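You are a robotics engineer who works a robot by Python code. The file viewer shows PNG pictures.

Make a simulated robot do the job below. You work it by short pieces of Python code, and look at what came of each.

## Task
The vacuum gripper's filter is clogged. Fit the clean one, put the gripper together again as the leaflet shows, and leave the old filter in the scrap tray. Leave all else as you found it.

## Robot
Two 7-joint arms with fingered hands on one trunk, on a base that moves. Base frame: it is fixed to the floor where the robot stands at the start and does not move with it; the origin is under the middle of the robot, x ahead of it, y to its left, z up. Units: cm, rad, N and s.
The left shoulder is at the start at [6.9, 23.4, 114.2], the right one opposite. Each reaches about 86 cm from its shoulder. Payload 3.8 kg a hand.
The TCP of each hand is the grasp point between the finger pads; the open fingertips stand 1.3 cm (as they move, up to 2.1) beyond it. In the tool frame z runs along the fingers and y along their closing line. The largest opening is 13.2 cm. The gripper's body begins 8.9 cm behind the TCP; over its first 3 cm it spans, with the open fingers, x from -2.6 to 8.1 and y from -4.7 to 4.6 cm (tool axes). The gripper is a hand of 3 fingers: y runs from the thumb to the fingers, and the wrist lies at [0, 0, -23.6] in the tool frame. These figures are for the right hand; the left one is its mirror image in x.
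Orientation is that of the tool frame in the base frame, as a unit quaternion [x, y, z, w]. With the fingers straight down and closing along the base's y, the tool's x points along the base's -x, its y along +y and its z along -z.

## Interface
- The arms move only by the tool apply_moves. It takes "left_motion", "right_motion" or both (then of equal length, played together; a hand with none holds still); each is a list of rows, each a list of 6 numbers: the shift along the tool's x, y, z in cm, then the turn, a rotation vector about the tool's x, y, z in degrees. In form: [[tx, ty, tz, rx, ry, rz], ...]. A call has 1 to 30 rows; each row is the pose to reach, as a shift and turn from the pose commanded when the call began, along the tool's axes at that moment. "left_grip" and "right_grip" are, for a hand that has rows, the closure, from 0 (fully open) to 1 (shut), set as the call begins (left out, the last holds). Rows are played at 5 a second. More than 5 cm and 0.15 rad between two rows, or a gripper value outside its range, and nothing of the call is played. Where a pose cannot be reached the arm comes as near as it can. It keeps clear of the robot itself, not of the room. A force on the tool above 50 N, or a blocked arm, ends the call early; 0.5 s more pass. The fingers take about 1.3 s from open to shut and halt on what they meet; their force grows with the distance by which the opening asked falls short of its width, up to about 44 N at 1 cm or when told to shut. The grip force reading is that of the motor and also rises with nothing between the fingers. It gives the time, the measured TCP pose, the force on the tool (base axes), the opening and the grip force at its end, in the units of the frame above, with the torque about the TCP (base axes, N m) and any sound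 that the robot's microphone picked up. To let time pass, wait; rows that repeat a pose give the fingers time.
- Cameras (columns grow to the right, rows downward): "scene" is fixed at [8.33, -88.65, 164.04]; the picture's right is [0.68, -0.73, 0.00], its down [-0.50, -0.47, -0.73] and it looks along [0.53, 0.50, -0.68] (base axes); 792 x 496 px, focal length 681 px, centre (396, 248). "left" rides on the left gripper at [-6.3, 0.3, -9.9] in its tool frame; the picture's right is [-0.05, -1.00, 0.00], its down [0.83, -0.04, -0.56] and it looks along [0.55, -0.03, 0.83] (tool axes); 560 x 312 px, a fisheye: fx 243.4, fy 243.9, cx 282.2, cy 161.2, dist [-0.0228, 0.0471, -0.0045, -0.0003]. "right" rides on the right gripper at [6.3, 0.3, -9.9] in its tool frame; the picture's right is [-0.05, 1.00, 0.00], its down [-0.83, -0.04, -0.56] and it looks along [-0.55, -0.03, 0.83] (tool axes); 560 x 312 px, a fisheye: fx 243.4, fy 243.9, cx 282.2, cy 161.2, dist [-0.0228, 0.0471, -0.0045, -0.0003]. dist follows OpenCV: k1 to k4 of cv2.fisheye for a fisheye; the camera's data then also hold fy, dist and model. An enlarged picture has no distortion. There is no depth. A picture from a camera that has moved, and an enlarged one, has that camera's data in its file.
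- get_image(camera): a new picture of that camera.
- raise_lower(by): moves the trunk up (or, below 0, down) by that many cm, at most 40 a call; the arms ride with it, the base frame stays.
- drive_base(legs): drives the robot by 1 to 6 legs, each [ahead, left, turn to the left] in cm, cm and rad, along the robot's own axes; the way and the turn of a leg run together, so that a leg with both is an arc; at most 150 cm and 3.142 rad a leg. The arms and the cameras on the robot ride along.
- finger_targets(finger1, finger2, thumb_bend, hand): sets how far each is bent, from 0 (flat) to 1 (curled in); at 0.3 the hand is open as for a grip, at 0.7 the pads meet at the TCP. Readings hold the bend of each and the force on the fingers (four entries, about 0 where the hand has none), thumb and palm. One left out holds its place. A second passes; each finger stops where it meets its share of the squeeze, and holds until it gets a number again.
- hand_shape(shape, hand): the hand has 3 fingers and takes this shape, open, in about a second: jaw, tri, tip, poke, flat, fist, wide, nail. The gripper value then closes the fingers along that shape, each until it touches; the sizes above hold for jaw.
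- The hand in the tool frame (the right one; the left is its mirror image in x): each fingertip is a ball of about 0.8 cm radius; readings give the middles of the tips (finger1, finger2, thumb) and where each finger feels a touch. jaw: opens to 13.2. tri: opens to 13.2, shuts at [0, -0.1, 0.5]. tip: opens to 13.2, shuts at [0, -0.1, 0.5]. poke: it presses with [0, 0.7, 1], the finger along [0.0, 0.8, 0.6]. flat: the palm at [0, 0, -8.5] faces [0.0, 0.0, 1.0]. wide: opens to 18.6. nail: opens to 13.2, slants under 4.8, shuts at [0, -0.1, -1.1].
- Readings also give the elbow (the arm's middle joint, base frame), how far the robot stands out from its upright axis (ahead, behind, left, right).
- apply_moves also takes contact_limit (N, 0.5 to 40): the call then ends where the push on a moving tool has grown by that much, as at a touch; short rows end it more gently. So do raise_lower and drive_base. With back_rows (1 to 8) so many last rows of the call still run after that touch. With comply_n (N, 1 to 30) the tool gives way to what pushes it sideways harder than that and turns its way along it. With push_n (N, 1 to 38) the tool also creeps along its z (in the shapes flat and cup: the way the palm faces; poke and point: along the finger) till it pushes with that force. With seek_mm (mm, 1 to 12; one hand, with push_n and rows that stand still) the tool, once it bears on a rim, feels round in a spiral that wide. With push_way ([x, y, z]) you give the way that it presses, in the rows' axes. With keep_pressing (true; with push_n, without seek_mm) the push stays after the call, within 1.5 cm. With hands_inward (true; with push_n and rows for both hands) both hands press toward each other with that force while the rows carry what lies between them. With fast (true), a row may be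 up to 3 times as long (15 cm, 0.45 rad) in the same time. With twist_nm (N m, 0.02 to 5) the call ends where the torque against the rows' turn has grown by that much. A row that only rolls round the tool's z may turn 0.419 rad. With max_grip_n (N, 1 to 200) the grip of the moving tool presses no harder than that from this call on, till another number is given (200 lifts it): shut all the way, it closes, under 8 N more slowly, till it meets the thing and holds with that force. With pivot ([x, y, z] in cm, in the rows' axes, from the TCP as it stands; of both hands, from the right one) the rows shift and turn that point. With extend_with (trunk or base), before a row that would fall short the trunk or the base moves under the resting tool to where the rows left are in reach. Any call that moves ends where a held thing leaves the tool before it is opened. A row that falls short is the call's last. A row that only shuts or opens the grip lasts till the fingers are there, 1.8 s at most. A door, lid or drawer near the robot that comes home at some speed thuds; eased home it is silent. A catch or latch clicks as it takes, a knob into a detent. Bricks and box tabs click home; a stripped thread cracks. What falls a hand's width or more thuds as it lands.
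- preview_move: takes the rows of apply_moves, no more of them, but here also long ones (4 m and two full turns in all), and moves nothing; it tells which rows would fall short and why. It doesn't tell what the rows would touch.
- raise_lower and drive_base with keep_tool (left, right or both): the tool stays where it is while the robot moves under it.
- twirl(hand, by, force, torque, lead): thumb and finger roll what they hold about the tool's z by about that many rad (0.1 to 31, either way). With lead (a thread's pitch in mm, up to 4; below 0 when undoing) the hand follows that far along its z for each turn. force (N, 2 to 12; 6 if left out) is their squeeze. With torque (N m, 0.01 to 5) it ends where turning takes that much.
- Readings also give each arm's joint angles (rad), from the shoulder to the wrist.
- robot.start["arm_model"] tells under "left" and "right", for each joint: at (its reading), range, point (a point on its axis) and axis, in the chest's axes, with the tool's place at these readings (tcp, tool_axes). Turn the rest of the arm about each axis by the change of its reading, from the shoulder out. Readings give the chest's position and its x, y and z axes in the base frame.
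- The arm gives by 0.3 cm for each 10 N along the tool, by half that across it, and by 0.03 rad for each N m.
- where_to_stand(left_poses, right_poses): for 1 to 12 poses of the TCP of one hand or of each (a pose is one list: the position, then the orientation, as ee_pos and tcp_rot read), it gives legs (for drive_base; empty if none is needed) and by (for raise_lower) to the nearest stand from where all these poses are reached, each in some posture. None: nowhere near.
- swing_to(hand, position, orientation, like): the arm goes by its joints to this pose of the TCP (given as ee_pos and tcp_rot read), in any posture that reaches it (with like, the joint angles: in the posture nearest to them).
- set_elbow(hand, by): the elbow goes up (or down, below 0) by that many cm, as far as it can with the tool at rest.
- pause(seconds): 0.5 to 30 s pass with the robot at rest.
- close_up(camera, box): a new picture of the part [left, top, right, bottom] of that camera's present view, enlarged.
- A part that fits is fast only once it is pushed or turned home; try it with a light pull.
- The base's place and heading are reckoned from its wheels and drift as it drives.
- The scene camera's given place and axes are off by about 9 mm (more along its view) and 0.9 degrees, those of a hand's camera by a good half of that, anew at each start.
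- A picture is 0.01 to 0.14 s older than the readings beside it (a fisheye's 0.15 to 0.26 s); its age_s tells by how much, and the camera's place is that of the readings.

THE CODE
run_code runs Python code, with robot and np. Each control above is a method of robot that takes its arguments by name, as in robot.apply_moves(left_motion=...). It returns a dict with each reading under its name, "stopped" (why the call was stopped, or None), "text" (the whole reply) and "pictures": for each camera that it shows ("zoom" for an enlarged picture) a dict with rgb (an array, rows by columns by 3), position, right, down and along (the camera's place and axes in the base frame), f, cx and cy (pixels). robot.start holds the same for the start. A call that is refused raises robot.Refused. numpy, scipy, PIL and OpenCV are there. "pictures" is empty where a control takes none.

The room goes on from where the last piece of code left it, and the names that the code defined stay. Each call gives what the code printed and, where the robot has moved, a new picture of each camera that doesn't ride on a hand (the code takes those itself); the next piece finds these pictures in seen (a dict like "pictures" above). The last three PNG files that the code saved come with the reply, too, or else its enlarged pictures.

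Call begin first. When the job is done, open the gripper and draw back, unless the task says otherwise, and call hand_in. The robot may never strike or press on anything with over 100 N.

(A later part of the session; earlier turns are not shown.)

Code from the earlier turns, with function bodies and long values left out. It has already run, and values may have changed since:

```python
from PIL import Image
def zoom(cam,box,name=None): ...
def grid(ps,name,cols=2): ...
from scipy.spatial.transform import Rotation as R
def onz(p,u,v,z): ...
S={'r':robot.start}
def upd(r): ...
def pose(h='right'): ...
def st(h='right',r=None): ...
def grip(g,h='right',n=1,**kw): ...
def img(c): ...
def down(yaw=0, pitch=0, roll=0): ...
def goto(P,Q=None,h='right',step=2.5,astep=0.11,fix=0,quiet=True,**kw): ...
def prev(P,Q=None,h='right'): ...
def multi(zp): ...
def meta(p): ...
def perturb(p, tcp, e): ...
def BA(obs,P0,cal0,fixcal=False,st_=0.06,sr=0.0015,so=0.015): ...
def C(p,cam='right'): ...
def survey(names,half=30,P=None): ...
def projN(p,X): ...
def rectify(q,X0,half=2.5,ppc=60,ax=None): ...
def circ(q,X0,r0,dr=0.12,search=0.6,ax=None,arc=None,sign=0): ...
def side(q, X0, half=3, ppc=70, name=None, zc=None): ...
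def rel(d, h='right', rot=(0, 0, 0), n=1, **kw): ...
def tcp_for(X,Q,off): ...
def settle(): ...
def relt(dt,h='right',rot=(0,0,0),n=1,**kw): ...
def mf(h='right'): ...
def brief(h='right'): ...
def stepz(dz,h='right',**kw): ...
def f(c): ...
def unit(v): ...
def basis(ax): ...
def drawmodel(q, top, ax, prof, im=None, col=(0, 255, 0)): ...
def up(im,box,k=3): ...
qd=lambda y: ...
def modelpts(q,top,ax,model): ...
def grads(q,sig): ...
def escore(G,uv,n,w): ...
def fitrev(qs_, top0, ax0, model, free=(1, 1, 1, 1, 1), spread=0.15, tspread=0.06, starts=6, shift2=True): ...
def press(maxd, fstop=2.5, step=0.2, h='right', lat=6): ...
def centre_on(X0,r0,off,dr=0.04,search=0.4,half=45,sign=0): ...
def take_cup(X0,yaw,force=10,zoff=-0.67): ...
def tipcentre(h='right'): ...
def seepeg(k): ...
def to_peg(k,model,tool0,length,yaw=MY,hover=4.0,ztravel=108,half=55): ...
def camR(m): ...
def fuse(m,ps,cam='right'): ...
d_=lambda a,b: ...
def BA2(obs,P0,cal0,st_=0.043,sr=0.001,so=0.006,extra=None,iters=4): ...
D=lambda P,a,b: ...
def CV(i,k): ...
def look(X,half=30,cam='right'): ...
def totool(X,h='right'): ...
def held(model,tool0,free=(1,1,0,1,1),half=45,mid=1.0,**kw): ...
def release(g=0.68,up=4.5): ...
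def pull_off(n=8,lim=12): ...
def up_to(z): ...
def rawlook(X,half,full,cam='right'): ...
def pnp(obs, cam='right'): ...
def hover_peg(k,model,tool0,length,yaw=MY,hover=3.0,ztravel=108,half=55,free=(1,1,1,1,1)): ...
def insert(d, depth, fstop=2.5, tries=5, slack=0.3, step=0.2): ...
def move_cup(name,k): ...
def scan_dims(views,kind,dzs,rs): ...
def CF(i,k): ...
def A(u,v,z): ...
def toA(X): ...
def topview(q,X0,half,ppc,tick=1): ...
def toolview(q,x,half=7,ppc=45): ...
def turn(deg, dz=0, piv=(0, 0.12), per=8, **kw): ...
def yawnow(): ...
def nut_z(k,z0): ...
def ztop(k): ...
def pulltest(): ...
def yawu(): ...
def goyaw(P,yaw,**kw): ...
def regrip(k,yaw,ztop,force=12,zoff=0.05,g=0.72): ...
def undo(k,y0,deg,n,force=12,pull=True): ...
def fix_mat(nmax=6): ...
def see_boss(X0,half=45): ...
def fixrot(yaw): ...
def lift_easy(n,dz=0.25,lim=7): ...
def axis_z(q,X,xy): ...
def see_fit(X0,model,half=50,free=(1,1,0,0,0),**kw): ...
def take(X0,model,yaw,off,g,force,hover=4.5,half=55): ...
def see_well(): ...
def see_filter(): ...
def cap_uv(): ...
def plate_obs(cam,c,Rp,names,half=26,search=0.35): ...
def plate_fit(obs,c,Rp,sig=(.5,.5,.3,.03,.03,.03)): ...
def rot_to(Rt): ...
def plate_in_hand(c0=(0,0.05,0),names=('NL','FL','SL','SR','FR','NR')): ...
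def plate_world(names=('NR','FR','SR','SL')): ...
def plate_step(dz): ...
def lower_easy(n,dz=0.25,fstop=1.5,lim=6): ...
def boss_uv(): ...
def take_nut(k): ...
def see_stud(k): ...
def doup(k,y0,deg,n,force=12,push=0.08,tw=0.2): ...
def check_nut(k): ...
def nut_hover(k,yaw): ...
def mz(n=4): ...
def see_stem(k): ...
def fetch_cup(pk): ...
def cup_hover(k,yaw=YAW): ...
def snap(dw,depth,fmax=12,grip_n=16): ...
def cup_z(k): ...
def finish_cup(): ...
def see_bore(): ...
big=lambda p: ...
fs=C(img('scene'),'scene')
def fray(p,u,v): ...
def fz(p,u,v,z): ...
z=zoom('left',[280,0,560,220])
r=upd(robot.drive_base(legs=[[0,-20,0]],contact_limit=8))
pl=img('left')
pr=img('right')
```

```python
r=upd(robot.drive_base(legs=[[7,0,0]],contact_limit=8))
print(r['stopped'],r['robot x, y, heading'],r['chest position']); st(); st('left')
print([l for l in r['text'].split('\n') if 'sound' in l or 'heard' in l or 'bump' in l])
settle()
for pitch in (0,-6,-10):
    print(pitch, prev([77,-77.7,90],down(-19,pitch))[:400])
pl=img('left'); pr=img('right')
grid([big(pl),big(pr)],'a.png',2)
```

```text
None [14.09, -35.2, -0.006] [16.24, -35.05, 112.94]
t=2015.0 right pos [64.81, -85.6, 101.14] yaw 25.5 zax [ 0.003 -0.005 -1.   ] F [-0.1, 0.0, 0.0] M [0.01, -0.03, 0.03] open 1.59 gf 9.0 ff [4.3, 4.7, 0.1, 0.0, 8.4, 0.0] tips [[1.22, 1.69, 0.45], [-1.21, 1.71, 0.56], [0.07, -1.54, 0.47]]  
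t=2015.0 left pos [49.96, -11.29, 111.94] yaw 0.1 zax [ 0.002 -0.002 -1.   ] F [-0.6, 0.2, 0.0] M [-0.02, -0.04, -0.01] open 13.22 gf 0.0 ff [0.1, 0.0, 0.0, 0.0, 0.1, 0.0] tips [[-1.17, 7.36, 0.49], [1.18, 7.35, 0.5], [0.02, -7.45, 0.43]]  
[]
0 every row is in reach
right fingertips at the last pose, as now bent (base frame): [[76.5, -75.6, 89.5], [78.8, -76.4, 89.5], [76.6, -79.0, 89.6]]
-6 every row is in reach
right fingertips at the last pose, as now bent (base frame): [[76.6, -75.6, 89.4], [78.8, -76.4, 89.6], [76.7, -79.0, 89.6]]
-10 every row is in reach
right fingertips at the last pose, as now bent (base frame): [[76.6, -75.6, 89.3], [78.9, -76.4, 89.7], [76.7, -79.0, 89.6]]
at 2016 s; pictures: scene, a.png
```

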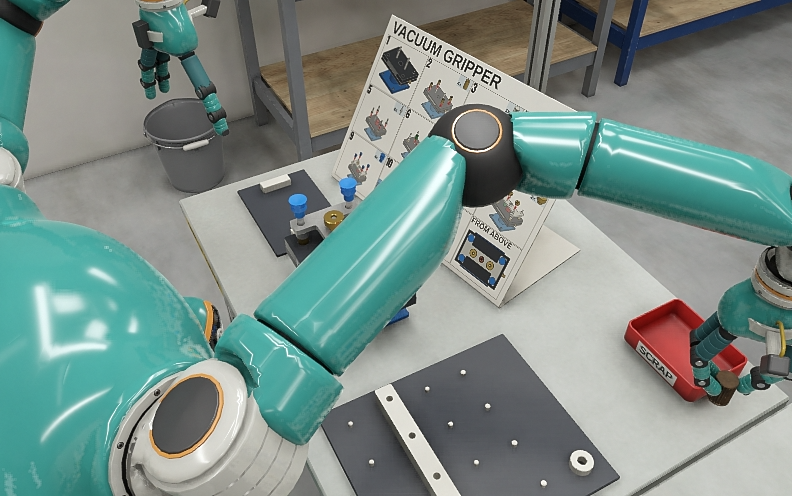

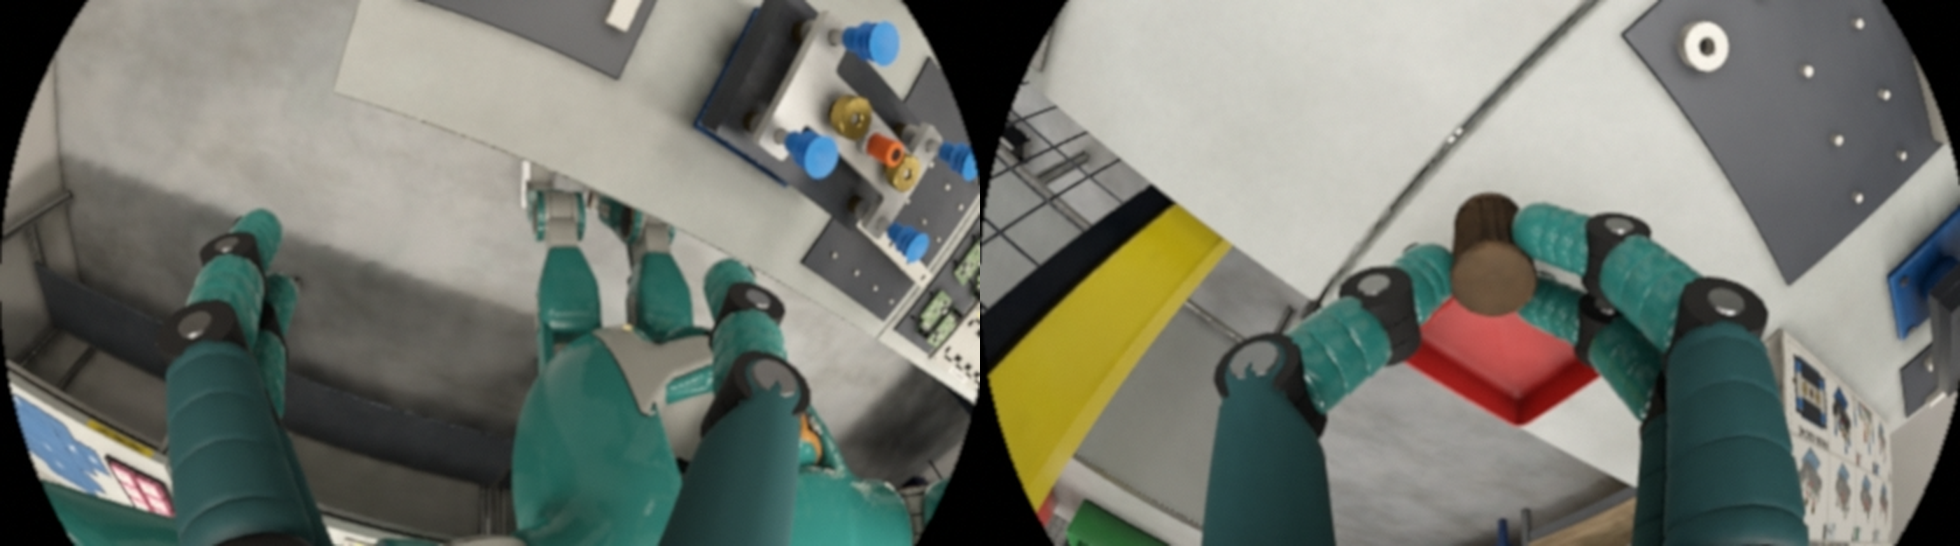

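```python
goto([76.5,-77.5,99],down(-19),step=2.0,contact_limit=8); settle(); st(); print(S['r']['right_elbow'],S['r']['right_joint angles'])
pr=img('right'); fq=C(pr,'right')
q2=look([78,-78,90],half=60,cam='scene')
grid([big(pr),q2],'a.png',2)
```

```text
t=2022.2 right pos [76.55, -77.58, 98.94] yaw -19.0 zax [ 0.004 -0.003 -1.   ] F [0.1, -0.2, -0.6] M [-0.02, 0.0, -0.01] open 1.59 gf 9.3 ff [4.4, 4.9, 0.0, 0.0, 8.6, 0.0] tips [[1.22, 1.69, 0.45], [-1.21, 1.71, 0.56], [0.07, -1.54, 0.47]]  
[52.3, -59.87, 120.94] [2.124, 0.408, 2.005, 0.792, 1.302, 1.599, 1.171]
at 2022 s; pictures: scene, a.png
```

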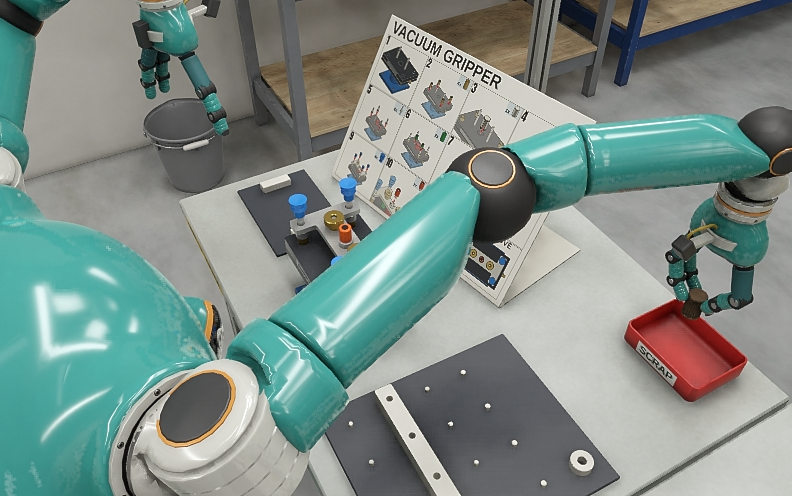

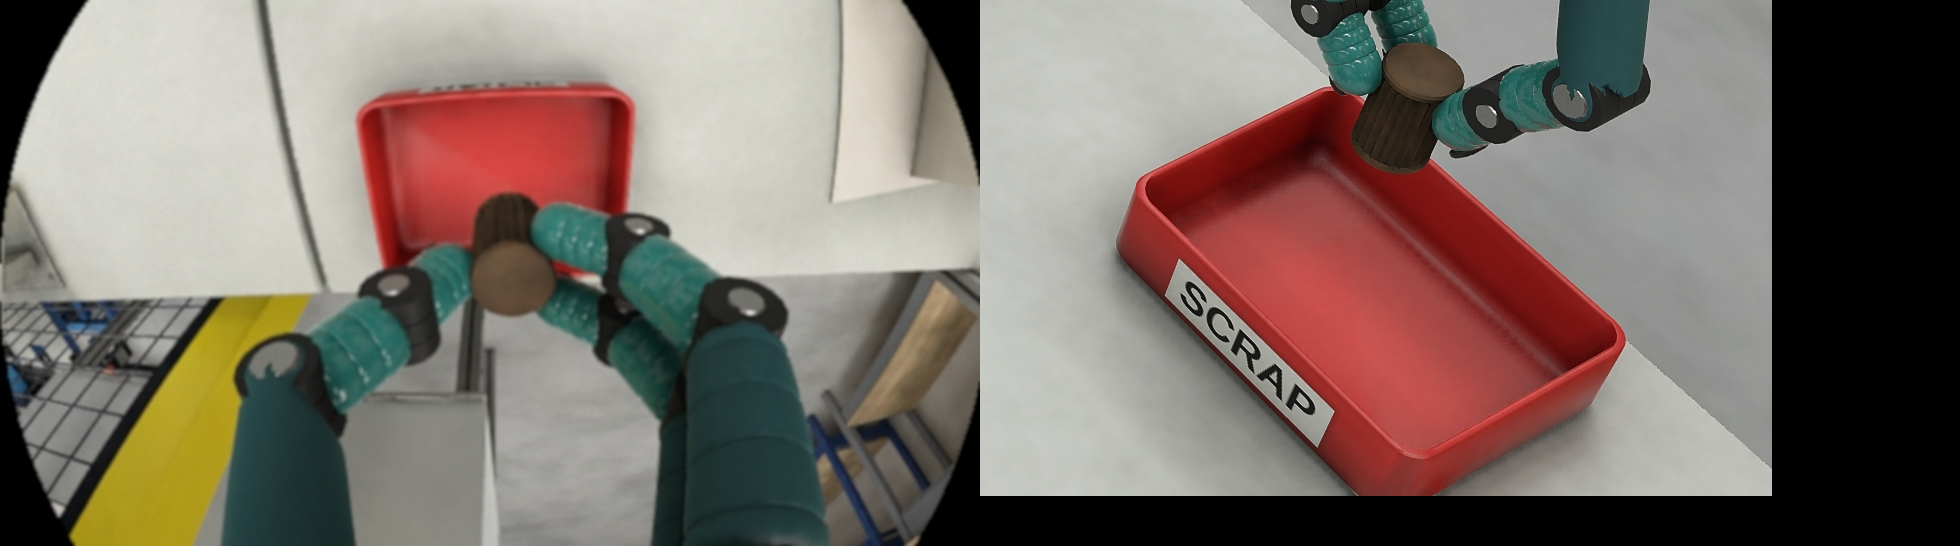

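```python
for z in (89,89.5,90):
    c=[onz(fq,u/1.75,v/1.75,z) for u,v in [(357,100),(637,86),(383,262),(500,92),(590,274)]]
    print(z,[np.round(x,1) for x in c])
    p0=pose()[0]; Rz=R.from_euler('z',19.5,degrees=True)
    print('   rel (normal,along)',[np.round(Rz.apply(x-p0)[:2],1) for x in c])
print(S['r']['right_elbow'])
```

```text
89 [array([ 70.9, -82.4,  89. ]), array([ 75.2, -70.1,  89. ]), array([ 79.3, -85.5,  89. ]), array([ 73.3, -76.2,  89. ]), array([ 84.3, -75.2,  89. ])]
   rel (normal,along) [array([-3.7, -6.4]), array([-3.8,  6.6]), array([ 5.2, -6.6]), array([-3.5,  0.3]), array([6.5, 4.9])]
89.5 [array([ 70.9, -82.2,  89.5]), array([ 75.1, -70.2,  89.5]), array([ 79. , -85.3,  89.5]), array([ 73.3, -76.2,  89.5]), array([ 84. , -75.2,  89.5])]
   rel (normal,along) [array([-3.8, -6.3]), array([-3.9,  6.5]), array([ 4.9, -6.4]), array([-3.6,  0.2]), array([6.2, 4.7])]
90 [array([ 70.9, -82. ,  90. ]), array([ 74.9, -70.3,  90. ]), array([ 78.8, -85. ,  90. ]), array([ 73.2, -76.1,  90. ]), array([ 83.6, -75.2,  90. ])]
   rel (normal,along) [array([-3.9, -6.1]), array([-3.9,  6.3]), array([ 4.6, -6.2]), array([-3.6,  0.2]), array([5.9, 4.6])]
[52.3, -59.87, 120.94]
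at 2022 s; pictures: none, as the robot has not moved
```

```python
goto([77.4,-77.8,94],down(-19),step=1.5,contact_limit=5); settle(); brief()
r=goto([77.4,-77.8,90.8],down(-19),step=0.8,contact_limit=4); settle(); brief()
if not r['stopped']:
    print(press(1.6,fstop=1.0,step=0.2)); brief()
print(S['r']['right_elbow'])
pr=img('right'); q2=look([78,-78,90],half=60,cam='scene')
grid([big(pr),q2],'a.png',2)
```

```text
pos [77.45, -77.64, 94.08] F [-0.14 -0.18  0.  ] M [-0.01, 0.0, -0.01] open 1.59 ff [4.5, 4.9, 0.1, 0.0, 8.6, 0.0]  []
pos [77.26, -77.75, 90.9] F [-0.15  0.08 -0.09] M [-0.02, 0.01, 0.0] open 1.59 ff [4.6, 5.0, 0.1, 0.0, 8.6, 0.0]  []
pos [77.3, -77.74, 90.68] F [ 0.49  0.36 -0.12] M [0.02, 0.03, 0.01] open 1.59 ff [4.5, 5.1, 0.1, 0.0, 8.6, 0.0]  []
pos [77.33, -77.87, 90.46] F [-0.49  0.24 -0.47] M [-0.02, -0.01, -0.01] open 1.59 ff [4.5, 5.0, 0.1, 0.0, 8.6, 0.1]  []
pos [77.14, -77.83, 90.28] F [-0.23  0.1  -0.44] M [-0.04, 0.0, -0.03] open 1.59 ff [4.6, 5.0, 0.1, 0.1, 8.6, 0.0]  []
pos [77.25, -77.75, 90.05] F [ 0.25 -0.05  0.3 ] M [0.0, -0.01, 0.01] open 1.59 ff [4.5, 5.0, 0.0, 0.1, 8.6, 0.0]  []
pos [77.4, -77.86, 89.87] F [-0.1   0.08 -0.28] M [0.01, -0.02, 0.05] open 1.59 ff [4.5, 4.9, 0.0, 0.0, 8.7, 0.0]  []
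pos [77.26, -77.76, 89.73] F [0.12 0.09 1.57] M [0.01, 0.01, -0.01] open 1.6 ff [4.5, 5.2, 0.1, 0.0, 9.1, 0.0]  []
True
pos [77.26, -77.76, 89.73] F [0.12 0.09 1.57] M [0.01, 0.01, -0.01] open 1.6 ff [4.5, 5.2, 0.1, 0.0, 9.1, 0.0]  []
[53.11, -60.51, 115.74]
at 2033 s; pictures: scene, a.png
```

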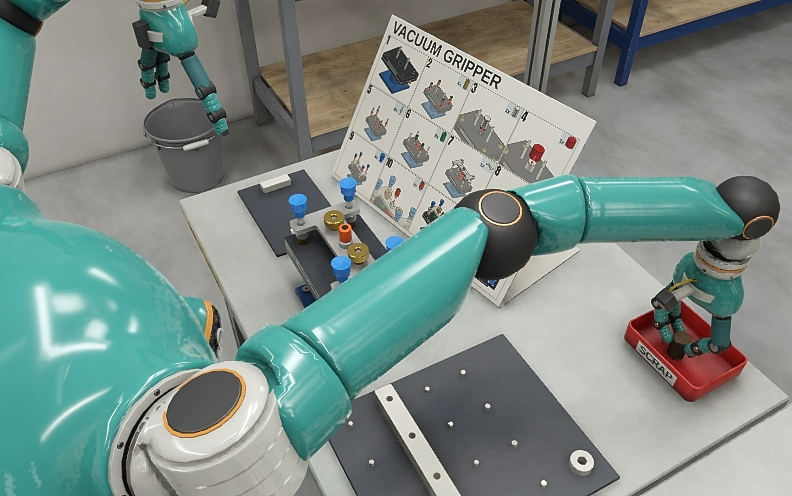

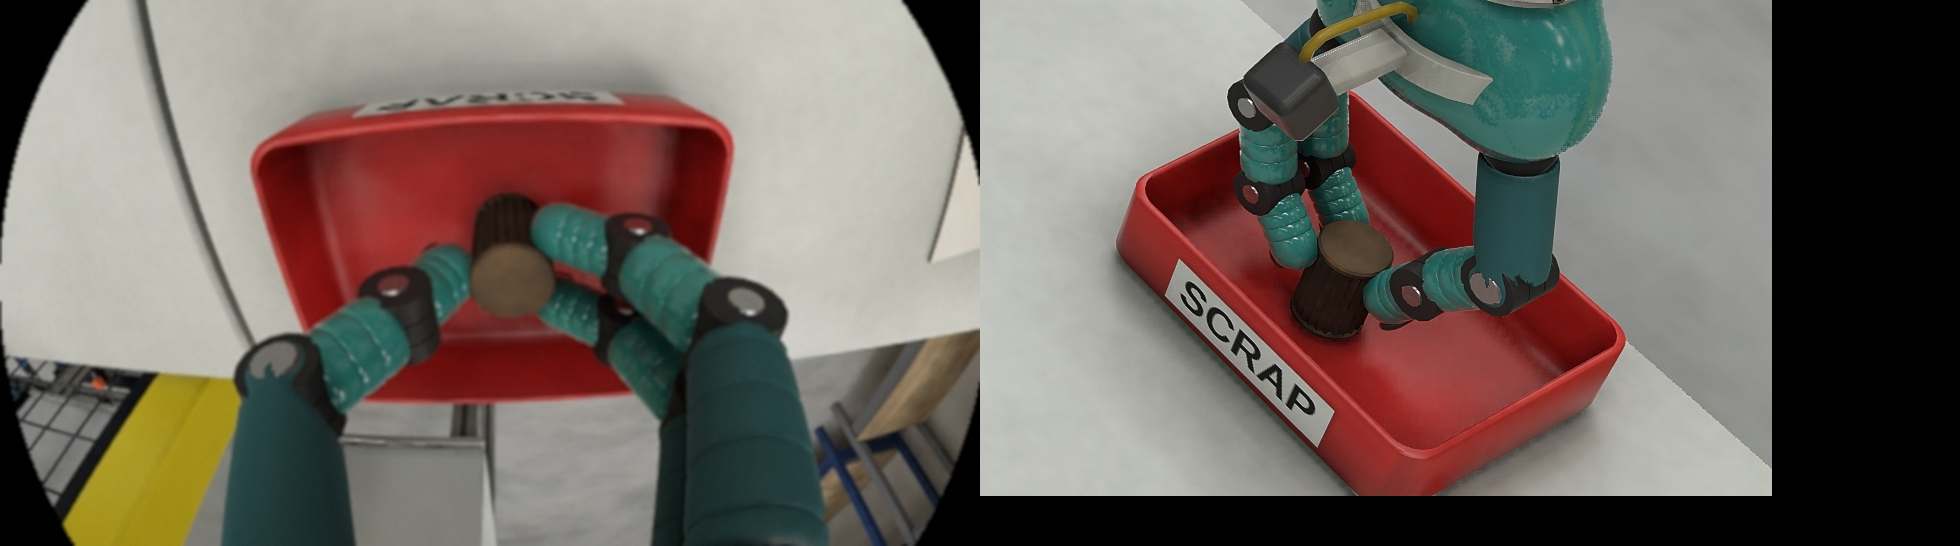

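```python
release(0.66,up=5); brief()
goto([76,-77.5,102],down(-19),step=1.5,contact_limit=6); settle(); brief()
pr=img('right'); q2=look([78,-78,90],half=60,cam='scene')
grid([big(pr),q2],'a.png',2)
```

```text
pos [77.37, -77.72, 89.74] F [0.18 0.22 0.27] M [0.0, 0.01, -0.03] open 4.63 ff [0.0, 0.0, 0.0, 0.1, 0.1, 0.0]  []
pos [77.3, -77.91, 94.59] F [0.43 0.21 0.34] M [-0.03, -0.01, 0.01] open 4.63 ff [0.0, 0.0, 0.0, 0.0, 0.1, 0.0]  []
pos [75.97, -77.34, 102.02] F [-0.18  0.28  0.15] M [0.02, 0.02, -0.01] open 4.63 ff [0.0, 0.0, 0.0, 0.1, 0.0, 0.0]  []
at 2042 s; pictures: scene, a.png
```

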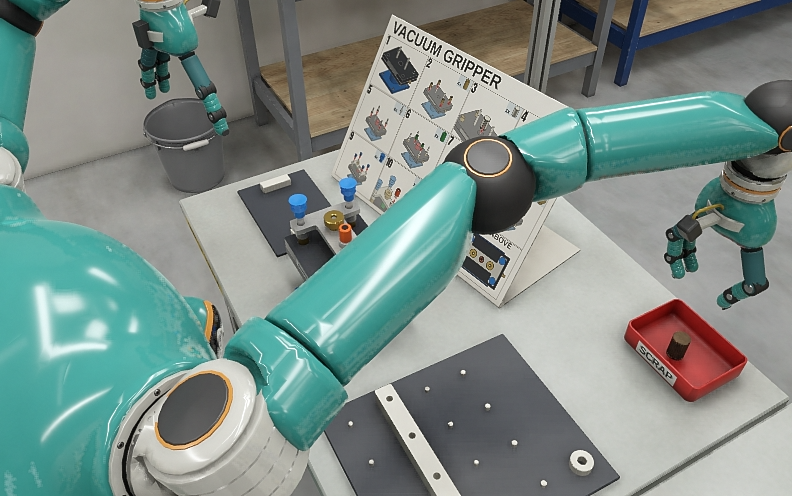

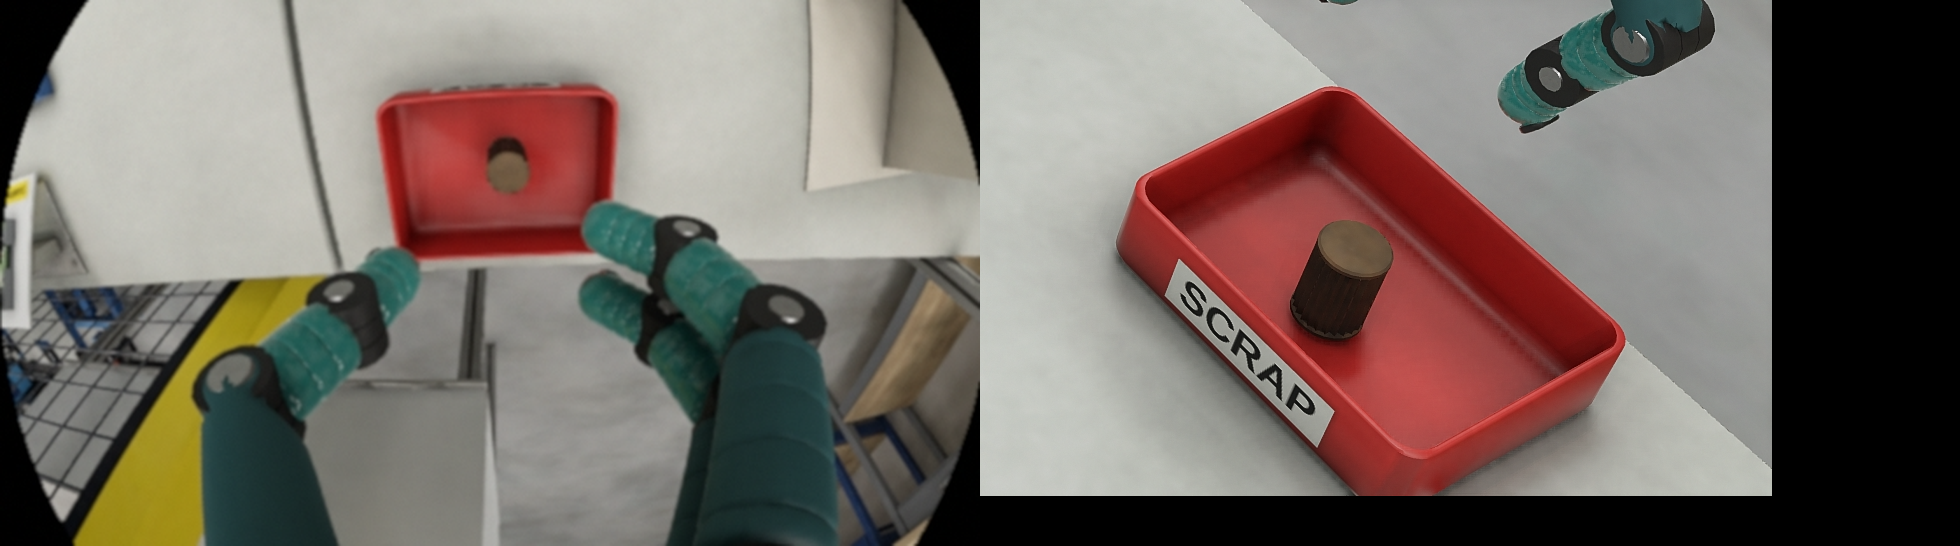

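```python
grip(0.0); settle()
goto([50,-80,112],down(0),step=2.0,contact_limit=8); settle(); brief()
r=upd(robot.drive_base(legs=[[-16,5,0]],contact_limit=8))
print(r['stopped'],r['robot x, y, heading']); st(); st('left')
p=img('scene')
grid([robot.start['pictures']['scene'],p],'a.png',2)
q3=look([54.4,-37,96],half=62,cam='scene')
q4=look([76,-38,98],half=110,cam='scene')
grid([q3,q4],'b.png',2)
```

```text
pos [50.17, -79.91, 112.05] F [ 0.02 -0.16 -0.17] M [-0.02, 0.0, 0.02] open 13.19 ff [0.1, 0.0, 0.0, 0.0, 0.1, 0.0]  []
None [-1.97, -29.6, -0.004]
t=2059.8 right pos [34.11, -74.91, 112.02] yaw -0.2 zax [-0.004  0.    -1.   ] F [-0.3, -0.6, 0.1] M [-0.03, -0.01, 0.02] open 13.19 gf 0.0 ff [0.0, 0.0, 0.1, 0.0, 0.1, 0.1] tips [[1.21, 7.4, 0.52], [-1.26, 7.41, 0.49], [0.05, -7.49, 0.35]]  
t=2059.8 left pos [33.98, -6.02, 111.95] yaw 0.1 zax [ 0.002 -0.002 -1.   ] F [0.3, 0.0, -0.1] M [-0.01, 0.02, -0.01] open 13.22 gf 0.1 ff [0.1, 0.1, 0.1, 0.1, 0.0, 0.0] tips [[-1.17, 7.36, 0.49], [1.18, 7.35, 0.5], [0.02, -7.45, 0.43]]
at 2060 s; pictures: scene, a.png, b.png
```

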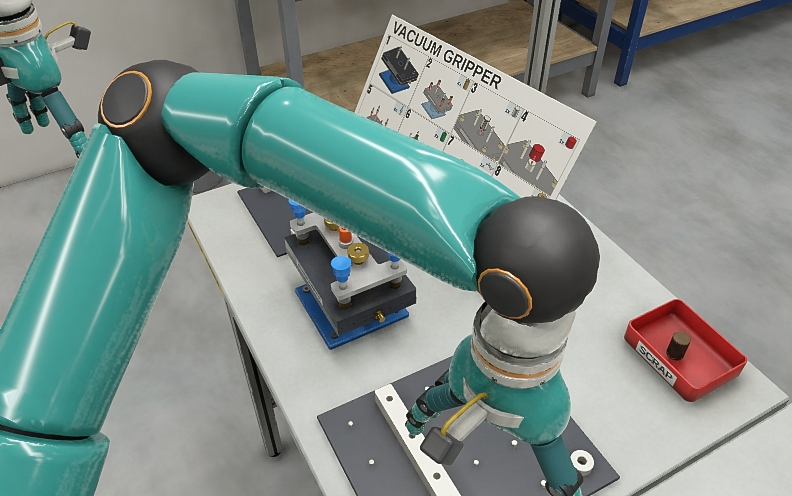

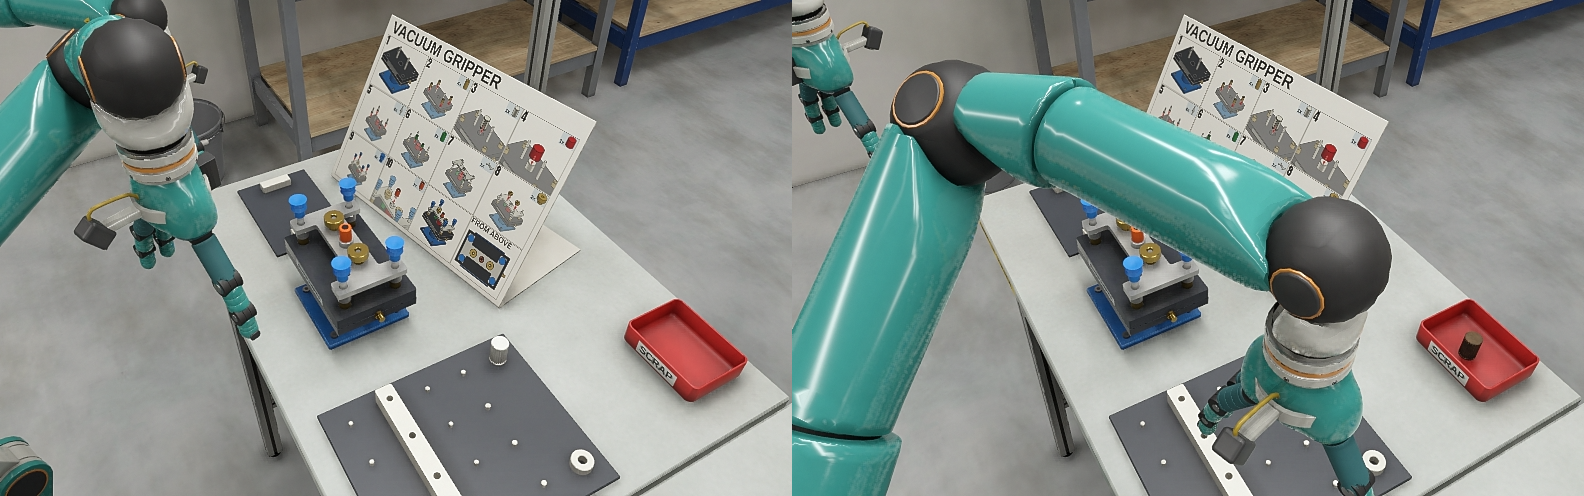

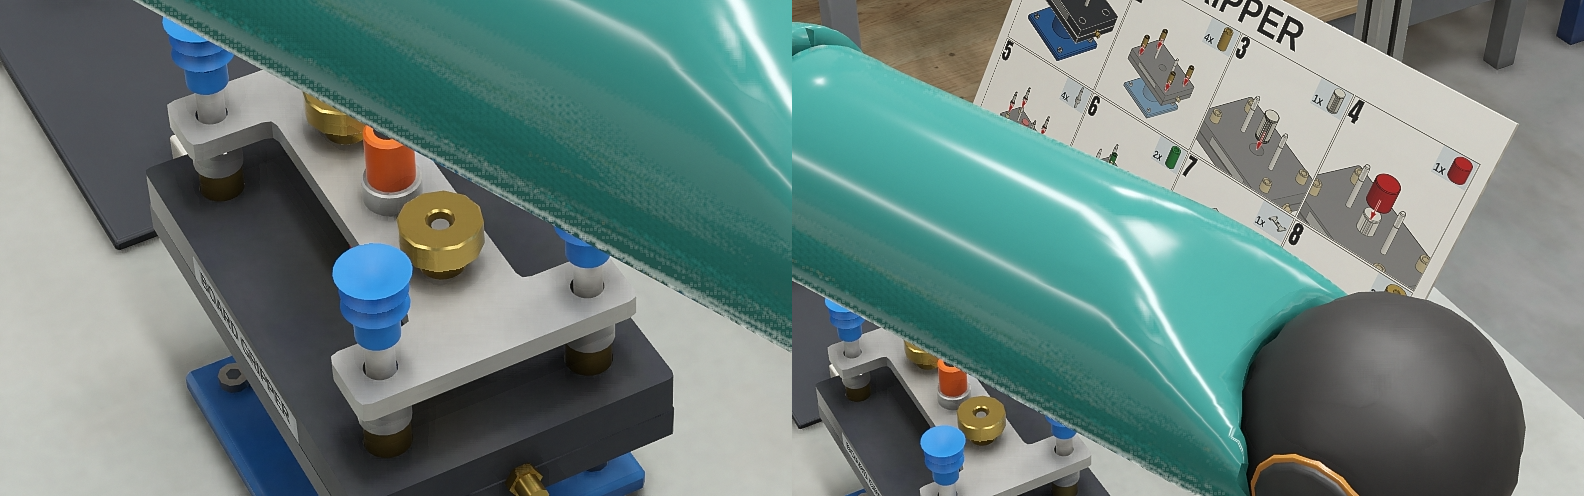

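```python
r=upd(robot.drive_base(legs=[[-8,32,0]],contact_limit=8))
print(r['stopped'],r['robot x, y, heading']); brief(); brief('left')
p=img('scene'); s0=robot.start['pictures']['scene']
grid([s0,p],'a.png',2)
crop=lambda im:np.array(Image.fromarray(im[165:360,265:440]).resize((875,975),Image.LANCZOS))
grid([crop(s0['rgb']),crop(p['rgb'])],'b.png',2)
q3=look([54.4,-37,96],half=85,cam='scene')
q4=look([76,-38,98],half=135,cam='scene')
grid([q3,q4],'c.png',2)
```

```text
None [-9.83, 2.19, -0.004]
pos [26.09, -42.7, 111.97] F [0.1 0.9 0.9] M [-0.02, 0.03, 0.02] open 13.19 ff [0.0, 0.0, 0.1, 0.0, 0.0, 0.0]  []
pos [26.01, 25.91, 111.93] F [-1.2  0.3 -0.6] M [0.01, -0.01, 0.01] open 13.22 ff [0.0, 0.0, 0.0, 0.1, 0.0, 0.0]  []
at 2067 s; pictures: scene, a.png, b.png, c.png
```

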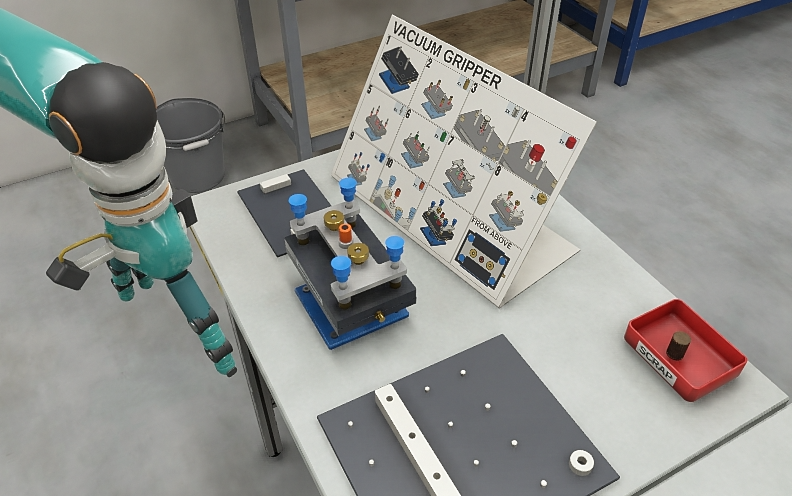

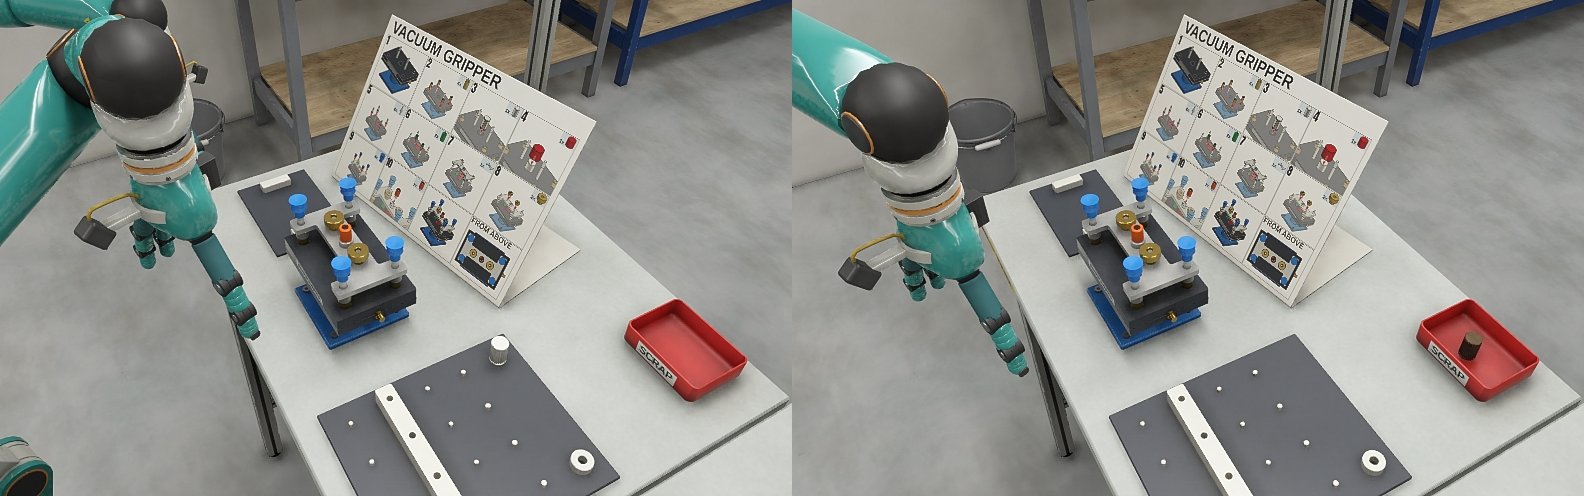

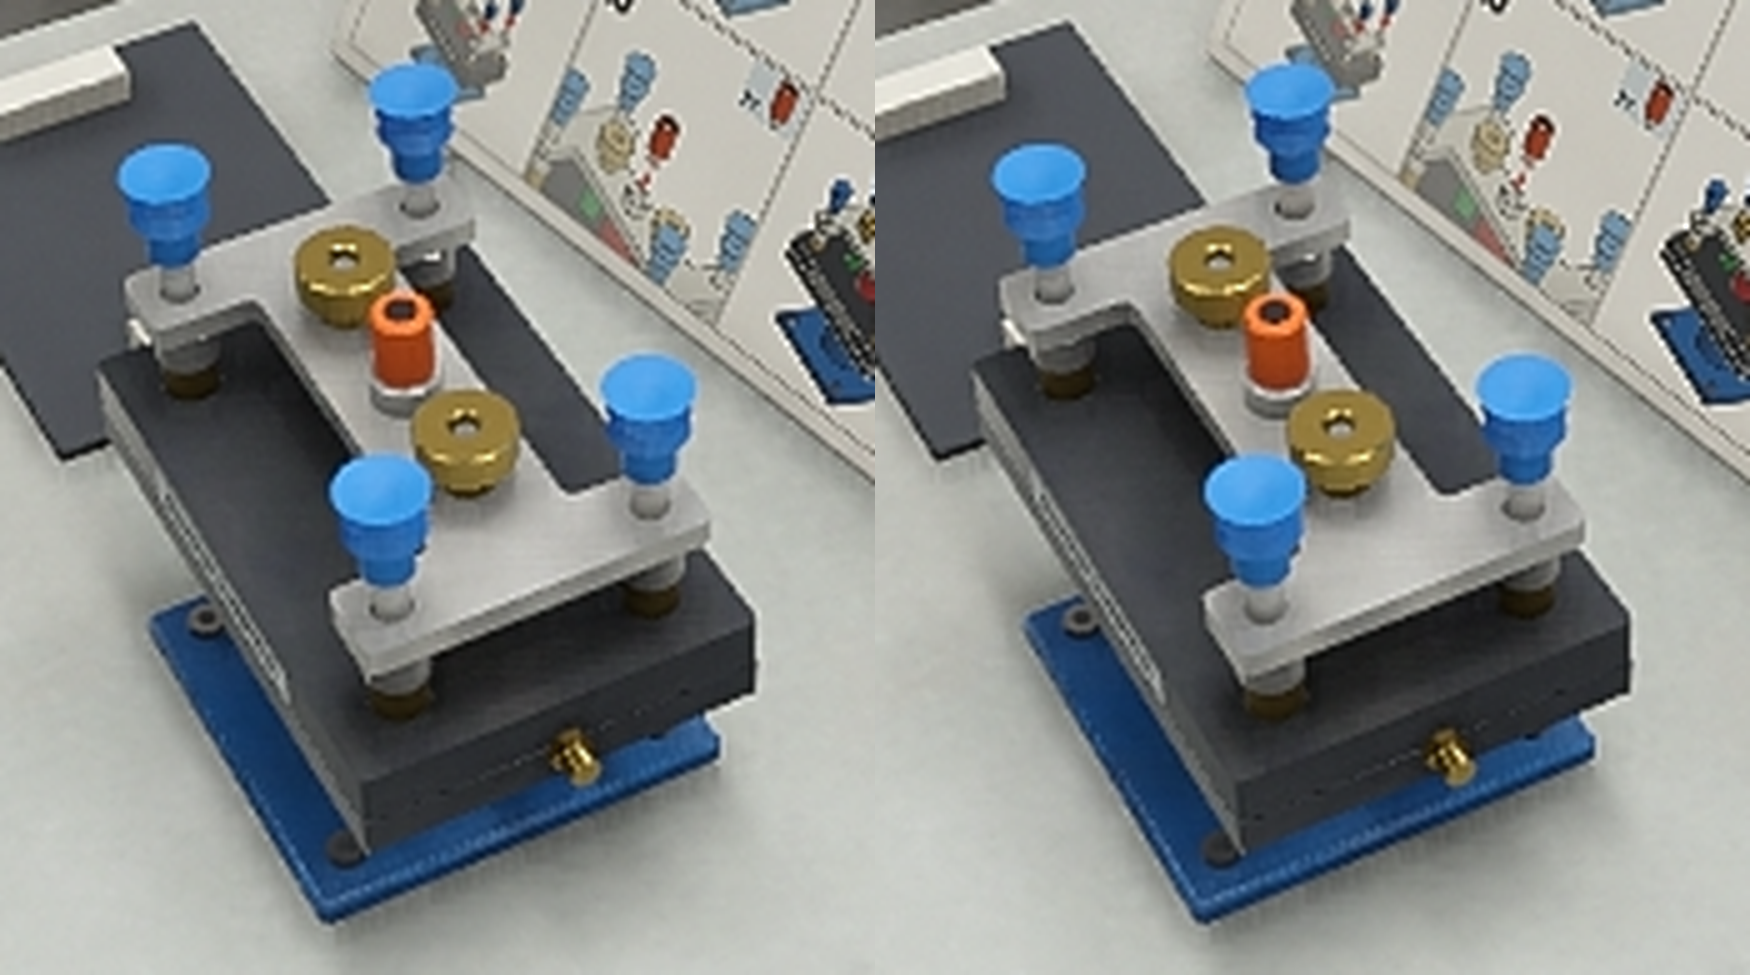

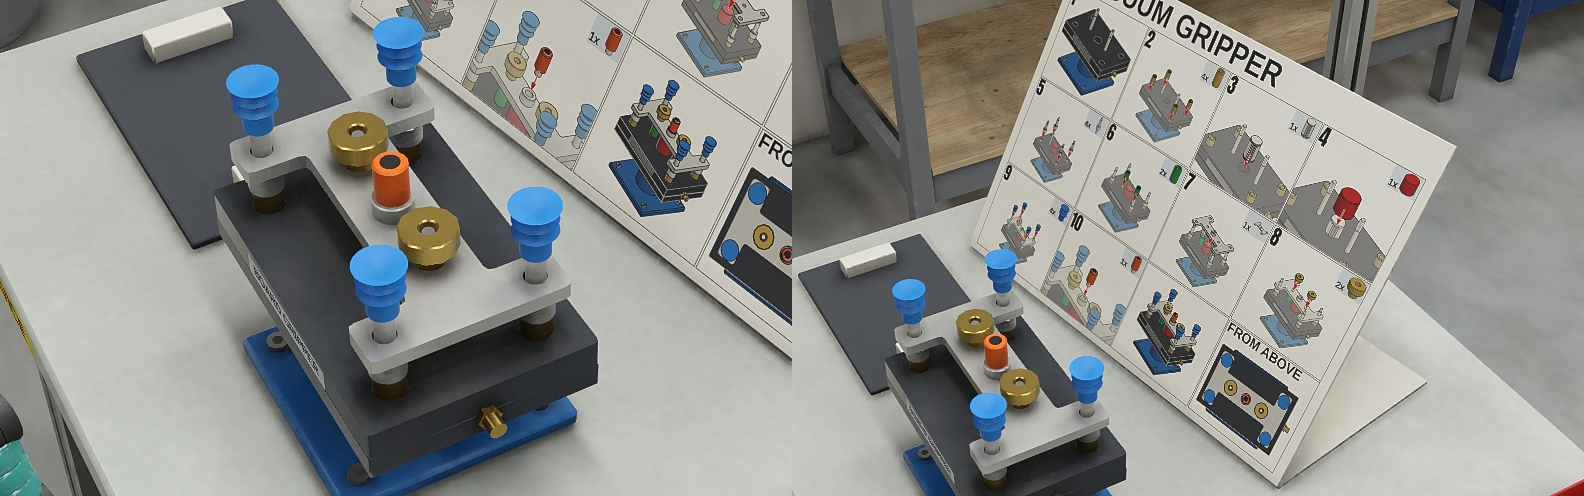

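Request:
hand_in()

```text
Handed in.
```

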